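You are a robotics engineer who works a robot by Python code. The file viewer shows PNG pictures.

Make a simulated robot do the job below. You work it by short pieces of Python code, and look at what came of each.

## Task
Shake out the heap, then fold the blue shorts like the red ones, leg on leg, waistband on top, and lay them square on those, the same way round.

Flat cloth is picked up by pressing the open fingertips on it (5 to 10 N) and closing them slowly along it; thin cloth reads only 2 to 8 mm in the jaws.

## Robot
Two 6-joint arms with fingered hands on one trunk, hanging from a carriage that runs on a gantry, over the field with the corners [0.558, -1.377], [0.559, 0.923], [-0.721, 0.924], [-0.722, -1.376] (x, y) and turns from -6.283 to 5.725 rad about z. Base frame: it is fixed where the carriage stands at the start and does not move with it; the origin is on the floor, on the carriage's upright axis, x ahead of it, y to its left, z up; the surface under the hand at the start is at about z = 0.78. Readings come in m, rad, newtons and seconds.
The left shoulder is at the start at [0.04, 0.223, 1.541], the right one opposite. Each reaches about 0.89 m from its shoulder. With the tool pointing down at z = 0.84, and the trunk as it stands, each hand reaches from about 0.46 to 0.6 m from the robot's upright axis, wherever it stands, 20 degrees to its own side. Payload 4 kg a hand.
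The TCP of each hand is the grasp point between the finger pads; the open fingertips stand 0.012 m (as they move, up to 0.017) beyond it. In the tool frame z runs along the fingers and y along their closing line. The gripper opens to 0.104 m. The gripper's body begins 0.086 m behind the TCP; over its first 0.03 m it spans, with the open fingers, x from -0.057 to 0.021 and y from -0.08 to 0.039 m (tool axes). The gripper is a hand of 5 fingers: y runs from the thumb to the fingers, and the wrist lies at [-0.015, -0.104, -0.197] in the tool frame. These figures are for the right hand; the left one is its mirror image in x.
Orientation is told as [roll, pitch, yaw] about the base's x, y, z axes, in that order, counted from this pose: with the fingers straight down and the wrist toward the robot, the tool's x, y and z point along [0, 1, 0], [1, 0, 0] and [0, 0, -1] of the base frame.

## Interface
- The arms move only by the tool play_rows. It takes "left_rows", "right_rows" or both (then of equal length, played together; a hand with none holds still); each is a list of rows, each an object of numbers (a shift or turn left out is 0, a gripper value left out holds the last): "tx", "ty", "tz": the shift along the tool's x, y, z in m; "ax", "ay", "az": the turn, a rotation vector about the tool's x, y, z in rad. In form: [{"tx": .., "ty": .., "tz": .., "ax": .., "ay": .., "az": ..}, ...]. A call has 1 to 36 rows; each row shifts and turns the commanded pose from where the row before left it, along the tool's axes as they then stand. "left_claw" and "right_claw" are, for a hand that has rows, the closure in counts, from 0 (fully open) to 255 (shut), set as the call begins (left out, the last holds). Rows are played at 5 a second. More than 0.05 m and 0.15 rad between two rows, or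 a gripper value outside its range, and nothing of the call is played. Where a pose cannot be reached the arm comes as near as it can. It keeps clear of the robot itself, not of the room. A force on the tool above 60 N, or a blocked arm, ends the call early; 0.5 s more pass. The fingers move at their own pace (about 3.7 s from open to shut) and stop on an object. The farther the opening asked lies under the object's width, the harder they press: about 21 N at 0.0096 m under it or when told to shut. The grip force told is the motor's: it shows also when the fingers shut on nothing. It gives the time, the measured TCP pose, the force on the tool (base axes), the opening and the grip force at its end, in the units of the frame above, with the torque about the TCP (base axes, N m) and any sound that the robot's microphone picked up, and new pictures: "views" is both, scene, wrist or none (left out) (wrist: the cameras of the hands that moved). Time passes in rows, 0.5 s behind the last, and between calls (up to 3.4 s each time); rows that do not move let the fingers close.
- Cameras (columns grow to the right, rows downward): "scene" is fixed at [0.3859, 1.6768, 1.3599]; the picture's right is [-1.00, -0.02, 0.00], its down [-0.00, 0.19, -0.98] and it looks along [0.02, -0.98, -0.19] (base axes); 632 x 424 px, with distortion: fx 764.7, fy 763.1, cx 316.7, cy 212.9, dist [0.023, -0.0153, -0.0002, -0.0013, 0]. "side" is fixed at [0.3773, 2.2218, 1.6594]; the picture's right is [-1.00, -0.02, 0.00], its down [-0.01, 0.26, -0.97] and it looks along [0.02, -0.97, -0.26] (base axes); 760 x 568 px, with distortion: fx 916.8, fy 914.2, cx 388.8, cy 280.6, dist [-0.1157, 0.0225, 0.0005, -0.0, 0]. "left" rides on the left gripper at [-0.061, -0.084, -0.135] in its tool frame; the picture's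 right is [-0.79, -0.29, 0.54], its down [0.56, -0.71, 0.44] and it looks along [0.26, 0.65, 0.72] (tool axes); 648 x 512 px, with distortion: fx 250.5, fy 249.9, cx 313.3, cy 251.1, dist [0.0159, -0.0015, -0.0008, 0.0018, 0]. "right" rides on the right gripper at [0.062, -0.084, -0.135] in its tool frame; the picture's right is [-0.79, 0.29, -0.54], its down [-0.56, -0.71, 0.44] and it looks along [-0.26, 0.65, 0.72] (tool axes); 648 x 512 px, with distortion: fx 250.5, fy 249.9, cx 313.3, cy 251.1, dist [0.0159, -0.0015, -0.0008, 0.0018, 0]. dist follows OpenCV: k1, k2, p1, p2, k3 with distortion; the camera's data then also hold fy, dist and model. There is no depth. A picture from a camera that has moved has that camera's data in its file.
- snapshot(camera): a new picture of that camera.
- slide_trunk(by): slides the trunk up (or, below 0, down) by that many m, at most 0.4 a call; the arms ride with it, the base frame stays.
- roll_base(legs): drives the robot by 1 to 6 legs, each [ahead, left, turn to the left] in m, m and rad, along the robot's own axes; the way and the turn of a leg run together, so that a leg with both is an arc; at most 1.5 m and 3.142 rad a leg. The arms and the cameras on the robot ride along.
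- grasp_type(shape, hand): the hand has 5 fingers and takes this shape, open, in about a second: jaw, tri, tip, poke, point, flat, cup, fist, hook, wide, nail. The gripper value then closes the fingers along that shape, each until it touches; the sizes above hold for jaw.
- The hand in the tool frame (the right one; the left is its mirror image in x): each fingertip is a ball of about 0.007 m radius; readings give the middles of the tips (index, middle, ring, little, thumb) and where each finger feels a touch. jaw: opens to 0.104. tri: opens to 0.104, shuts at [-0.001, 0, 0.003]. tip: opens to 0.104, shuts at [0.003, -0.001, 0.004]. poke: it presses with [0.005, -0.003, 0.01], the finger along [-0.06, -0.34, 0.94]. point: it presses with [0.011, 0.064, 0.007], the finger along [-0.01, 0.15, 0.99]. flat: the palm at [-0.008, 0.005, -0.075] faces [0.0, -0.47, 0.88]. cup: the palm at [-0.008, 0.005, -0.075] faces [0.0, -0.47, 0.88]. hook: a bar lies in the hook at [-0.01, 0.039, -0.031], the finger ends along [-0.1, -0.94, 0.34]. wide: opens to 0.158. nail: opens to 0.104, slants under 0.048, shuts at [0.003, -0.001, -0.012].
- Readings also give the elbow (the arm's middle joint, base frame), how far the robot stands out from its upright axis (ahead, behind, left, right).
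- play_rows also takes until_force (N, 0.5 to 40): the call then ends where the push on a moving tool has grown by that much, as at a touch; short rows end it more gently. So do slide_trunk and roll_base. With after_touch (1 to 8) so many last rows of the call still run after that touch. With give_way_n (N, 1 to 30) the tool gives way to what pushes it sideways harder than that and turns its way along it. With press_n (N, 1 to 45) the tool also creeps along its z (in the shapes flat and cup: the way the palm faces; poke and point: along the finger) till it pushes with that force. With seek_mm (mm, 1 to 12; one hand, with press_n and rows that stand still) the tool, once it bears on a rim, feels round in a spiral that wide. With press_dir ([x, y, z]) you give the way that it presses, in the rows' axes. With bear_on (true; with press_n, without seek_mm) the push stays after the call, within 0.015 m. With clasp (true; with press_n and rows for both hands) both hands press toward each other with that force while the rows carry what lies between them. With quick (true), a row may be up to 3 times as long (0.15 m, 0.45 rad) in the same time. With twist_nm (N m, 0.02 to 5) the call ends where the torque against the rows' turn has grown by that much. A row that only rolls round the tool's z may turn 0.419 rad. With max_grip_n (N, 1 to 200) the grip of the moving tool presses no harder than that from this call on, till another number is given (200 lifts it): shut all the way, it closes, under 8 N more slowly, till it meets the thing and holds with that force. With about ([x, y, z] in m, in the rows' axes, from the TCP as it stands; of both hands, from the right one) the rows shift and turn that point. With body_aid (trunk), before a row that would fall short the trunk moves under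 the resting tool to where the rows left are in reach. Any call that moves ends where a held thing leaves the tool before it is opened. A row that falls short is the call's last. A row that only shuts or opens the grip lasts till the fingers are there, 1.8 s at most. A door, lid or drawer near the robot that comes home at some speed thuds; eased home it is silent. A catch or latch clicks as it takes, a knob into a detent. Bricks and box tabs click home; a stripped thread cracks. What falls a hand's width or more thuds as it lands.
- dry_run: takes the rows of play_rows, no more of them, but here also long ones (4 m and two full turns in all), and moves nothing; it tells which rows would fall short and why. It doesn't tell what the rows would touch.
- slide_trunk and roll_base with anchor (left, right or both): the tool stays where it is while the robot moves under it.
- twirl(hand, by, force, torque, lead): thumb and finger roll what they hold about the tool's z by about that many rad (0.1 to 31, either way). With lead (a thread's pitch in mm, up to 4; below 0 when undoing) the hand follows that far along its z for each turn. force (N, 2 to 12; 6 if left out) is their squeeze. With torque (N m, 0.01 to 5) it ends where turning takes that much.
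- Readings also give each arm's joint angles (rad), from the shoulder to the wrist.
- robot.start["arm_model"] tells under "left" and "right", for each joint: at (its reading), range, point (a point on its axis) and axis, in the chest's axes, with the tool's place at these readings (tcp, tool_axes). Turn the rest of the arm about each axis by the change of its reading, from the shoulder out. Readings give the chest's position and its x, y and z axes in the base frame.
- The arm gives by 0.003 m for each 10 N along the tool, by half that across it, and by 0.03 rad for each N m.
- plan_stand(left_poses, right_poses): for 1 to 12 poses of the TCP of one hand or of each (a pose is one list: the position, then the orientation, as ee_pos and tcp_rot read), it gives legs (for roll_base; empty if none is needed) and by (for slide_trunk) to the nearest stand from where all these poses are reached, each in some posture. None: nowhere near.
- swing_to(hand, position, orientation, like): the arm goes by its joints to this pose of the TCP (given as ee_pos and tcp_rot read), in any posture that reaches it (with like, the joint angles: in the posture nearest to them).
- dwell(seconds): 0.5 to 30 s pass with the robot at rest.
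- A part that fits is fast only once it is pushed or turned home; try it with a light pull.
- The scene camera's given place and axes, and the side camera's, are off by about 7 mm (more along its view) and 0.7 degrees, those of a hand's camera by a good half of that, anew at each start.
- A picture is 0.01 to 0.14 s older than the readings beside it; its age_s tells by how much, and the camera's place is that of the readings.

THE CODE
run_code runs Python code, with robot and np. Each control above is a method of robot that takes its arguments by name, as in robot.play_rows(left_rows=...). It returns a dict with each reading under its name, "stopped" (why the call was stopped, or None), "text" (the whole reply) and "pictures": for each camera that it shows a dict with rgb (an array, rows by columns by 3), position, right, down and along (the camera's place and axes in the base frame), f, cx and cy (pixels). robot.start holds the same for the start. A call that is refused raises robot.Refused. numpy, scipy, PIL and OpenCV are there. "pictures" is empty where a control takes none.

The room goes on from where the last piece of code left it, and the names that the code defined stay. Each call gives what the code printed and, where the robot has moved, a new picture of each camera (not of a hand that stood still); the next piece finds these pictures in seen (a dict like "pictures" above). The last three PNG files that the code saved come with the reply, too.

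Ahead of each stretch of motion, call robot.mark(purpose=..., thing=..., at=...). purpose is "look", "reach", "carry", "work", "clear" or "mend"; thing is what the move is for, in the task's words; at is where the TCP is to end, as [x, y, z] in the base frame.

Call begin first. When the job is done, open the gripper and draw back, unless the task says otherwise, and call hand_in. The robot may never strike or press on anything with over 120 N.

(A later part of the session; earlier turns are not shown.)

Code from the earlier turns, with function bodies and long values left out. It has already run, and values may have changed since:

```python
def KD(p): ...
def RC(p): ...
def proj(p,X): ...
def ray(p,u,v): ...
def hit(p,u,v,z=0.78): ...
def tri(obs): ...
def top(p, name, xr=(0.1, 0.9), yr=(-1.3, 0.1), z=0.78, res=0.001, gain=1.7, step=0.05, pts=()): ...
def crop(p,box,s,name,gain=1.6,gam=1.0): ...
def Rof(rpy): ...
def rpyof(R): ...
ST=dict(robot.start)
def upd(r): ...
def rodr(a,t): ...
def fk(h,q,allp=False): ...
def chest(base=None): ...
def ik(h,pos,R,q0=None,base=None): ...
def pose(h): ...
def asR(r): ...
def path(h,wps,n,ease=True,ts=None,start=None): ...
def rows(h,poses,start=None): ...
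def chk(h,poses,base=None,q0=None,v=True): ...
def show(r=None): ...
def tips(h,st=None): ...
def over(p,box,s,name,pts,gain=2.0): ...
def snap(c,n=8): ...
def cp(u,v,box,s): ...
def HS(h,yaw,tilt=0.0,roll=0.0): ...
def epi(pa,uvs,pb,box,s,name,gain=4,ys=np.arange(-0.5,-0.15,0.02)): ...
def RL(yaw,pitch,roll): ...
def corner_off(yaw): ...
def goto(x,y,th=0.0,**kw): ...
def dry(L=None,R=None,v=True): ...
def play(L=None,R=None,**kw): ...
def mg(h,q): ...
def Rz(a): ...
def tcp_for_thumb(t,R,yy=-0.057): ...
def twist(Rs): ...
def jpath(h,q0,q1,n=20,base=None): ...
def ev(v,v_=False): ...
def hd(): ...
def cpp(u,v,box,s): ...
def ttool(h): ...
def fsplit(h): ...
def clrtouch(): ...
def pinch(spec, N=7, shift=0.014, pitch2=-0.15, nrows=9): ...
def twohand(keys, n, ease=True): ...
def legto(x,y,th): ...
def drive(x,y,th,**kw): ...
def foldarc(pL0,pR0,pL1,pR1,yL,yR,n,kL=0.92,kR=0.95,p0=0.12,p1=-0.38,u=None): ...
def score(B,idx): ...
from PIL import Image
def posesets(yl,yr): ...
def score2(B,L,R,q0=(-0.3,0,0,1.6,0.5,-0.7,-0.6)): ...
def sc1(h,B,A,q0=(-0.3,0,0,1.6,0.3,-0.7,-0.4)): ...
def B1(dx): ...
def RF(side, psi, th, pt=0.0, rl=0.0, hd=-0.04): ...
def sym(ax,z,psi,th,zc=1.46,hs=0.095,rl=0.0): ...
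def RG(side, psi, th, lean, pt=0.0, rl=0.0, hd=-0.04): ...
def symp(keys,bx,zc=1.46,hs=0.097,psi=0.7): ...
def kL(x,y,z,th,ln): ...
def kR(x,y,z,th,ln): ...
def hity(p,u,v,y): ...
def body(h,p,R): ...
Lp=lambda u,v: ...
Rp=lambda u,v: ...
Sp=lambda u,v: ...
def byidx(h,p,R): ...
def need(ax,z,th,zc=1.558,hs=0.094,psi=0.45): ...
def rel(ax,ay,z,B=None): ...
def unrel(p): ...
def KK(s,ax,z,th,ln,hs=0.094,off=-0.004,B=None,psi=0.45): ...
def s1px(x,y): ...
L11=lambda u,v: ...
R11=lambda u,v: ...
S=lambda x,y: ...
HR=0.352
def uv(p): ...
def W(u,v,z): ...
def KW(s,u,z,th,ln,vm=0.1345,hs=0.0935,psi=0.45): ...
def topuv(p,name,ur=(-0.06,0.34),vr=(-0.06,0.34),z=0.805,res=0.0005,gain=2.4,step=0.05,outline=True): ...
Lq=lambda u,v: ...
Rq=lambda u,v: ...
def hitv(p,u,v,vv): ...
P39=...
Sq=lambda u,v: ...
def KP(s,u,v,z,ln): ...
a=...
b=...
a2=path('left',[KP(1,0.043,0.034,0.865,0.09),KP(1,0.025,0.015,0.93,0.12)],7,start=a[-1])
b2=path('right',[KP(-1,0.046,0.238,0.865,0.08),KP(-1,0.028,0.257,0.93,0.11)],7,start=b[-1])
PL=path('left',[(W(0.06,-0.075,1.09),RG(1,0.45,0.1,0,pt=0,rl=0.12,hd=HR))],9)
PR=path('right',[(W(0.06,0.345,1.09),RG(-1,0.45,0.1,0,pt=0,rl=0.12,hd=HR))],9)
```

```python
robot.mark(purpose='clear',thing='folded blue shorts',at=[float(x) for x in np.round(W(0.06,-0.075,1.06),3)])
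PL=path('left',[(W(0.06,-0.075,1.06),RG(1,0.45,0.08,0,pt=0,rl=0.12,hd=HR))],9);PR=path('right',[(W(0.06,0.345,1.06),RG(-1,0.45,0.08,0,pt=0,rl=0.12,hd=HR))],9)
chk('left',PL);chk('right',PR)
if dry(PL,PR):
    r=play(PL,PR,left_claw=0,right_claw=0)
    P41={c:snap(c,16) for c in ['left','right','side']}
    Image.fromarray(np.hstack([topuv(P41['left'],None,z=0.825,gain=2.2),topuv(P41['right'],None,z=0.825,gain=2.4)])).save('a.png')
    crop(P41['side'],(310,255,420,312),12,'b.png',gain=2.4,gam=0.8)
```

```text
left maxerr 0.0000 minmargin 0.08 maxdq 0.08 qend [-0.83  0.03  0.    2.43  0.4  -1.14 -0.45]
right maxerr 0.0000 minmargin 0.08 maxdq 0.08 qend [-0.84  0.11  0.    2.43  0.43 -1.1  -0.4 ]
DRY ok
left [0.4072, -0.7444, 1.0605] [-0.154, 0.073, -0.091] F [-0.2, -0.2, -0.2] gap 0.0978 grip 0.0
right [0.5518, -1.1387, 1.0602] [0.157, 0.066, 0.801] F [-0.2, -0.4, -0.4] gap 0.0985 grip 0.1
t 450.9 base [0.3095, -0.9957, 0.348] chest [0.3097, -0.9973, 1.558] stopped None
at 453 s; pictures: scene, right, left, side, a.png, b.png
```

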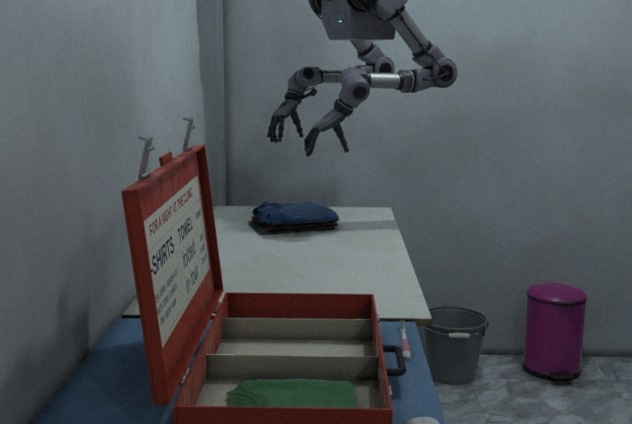

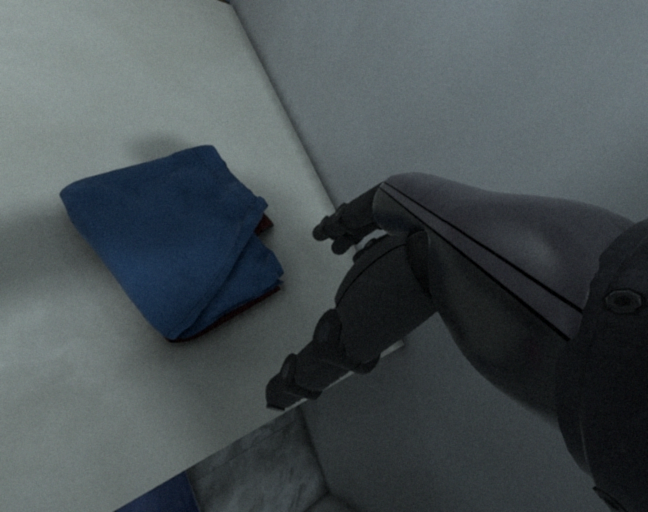

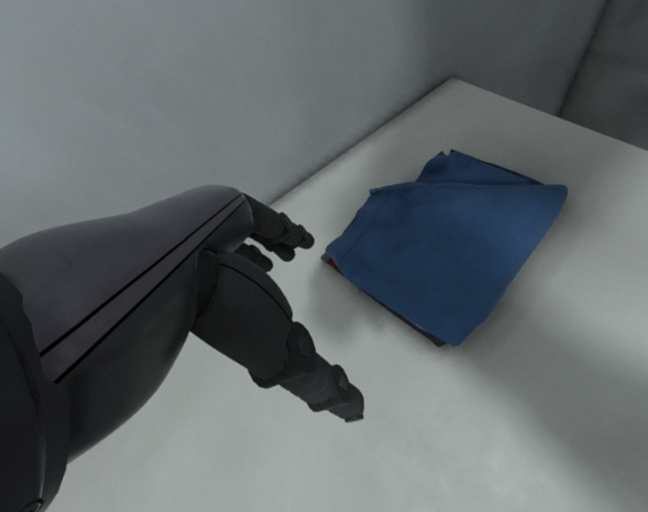

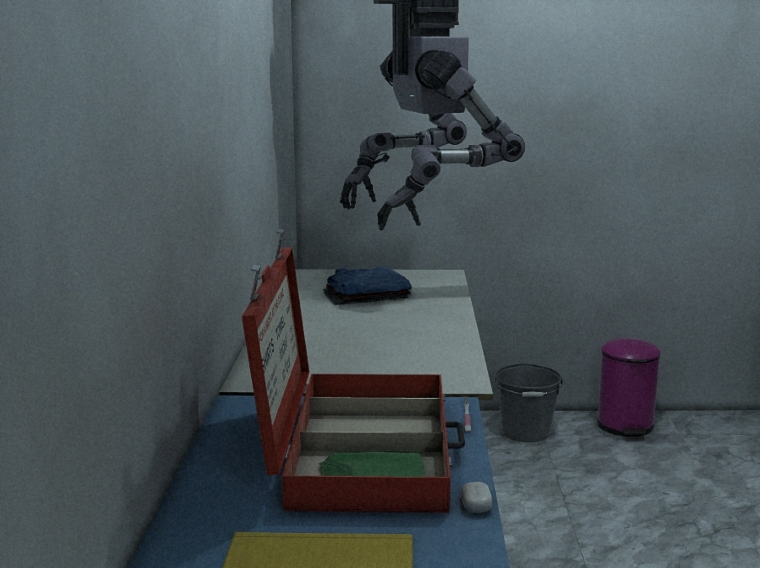

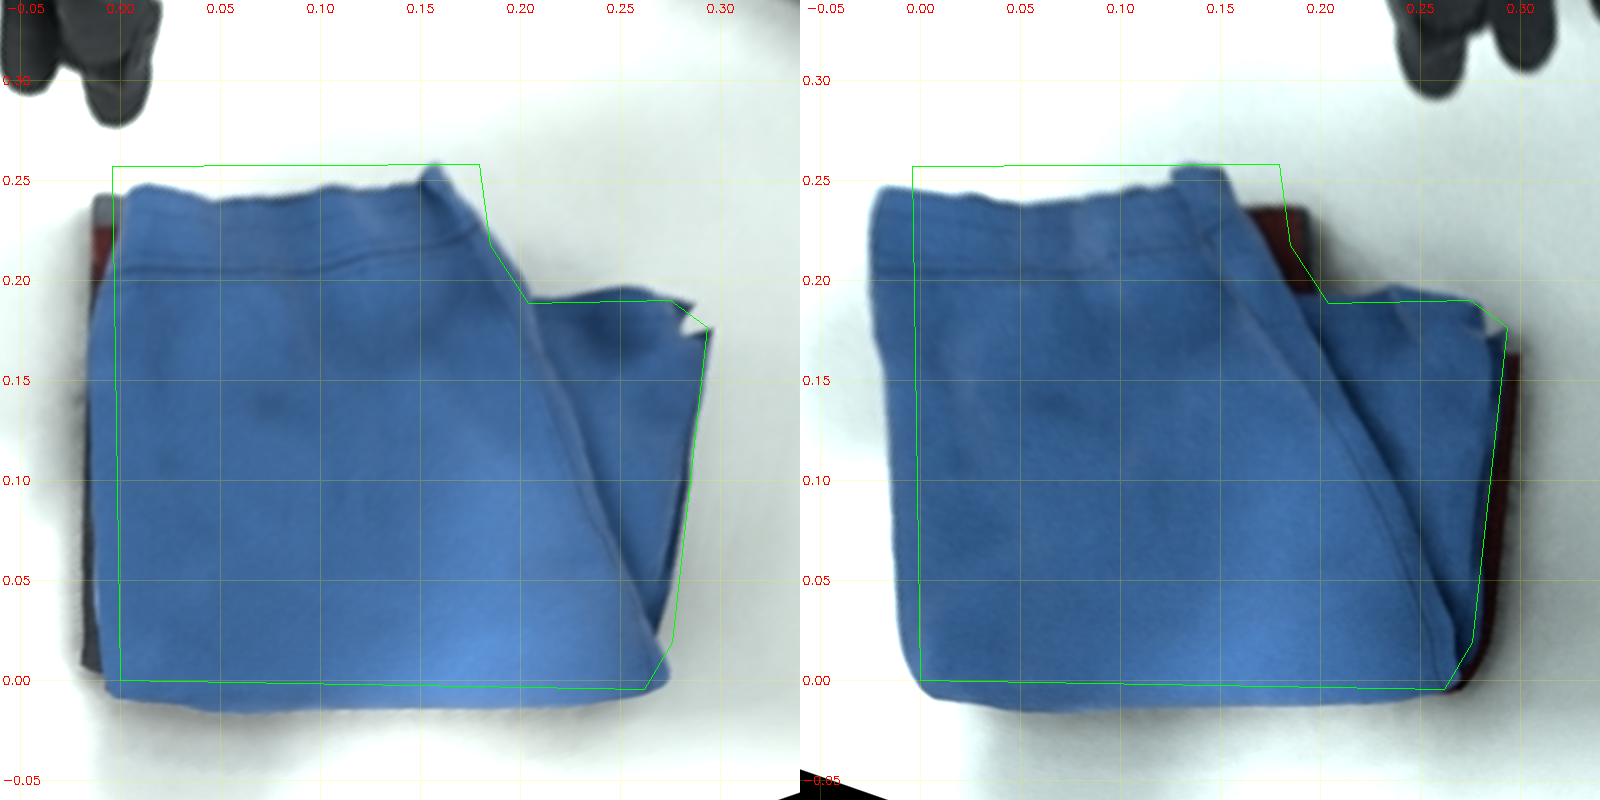

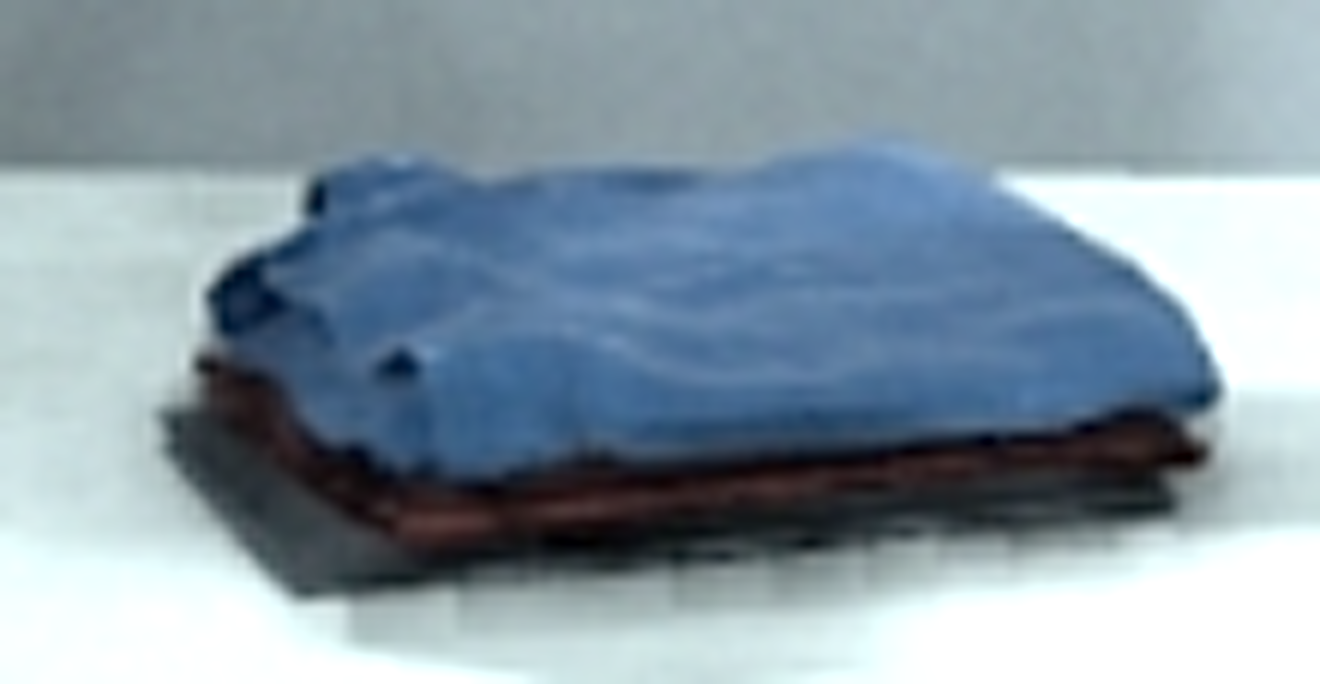

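Request:
hand_in()

```text
Handed in.
```

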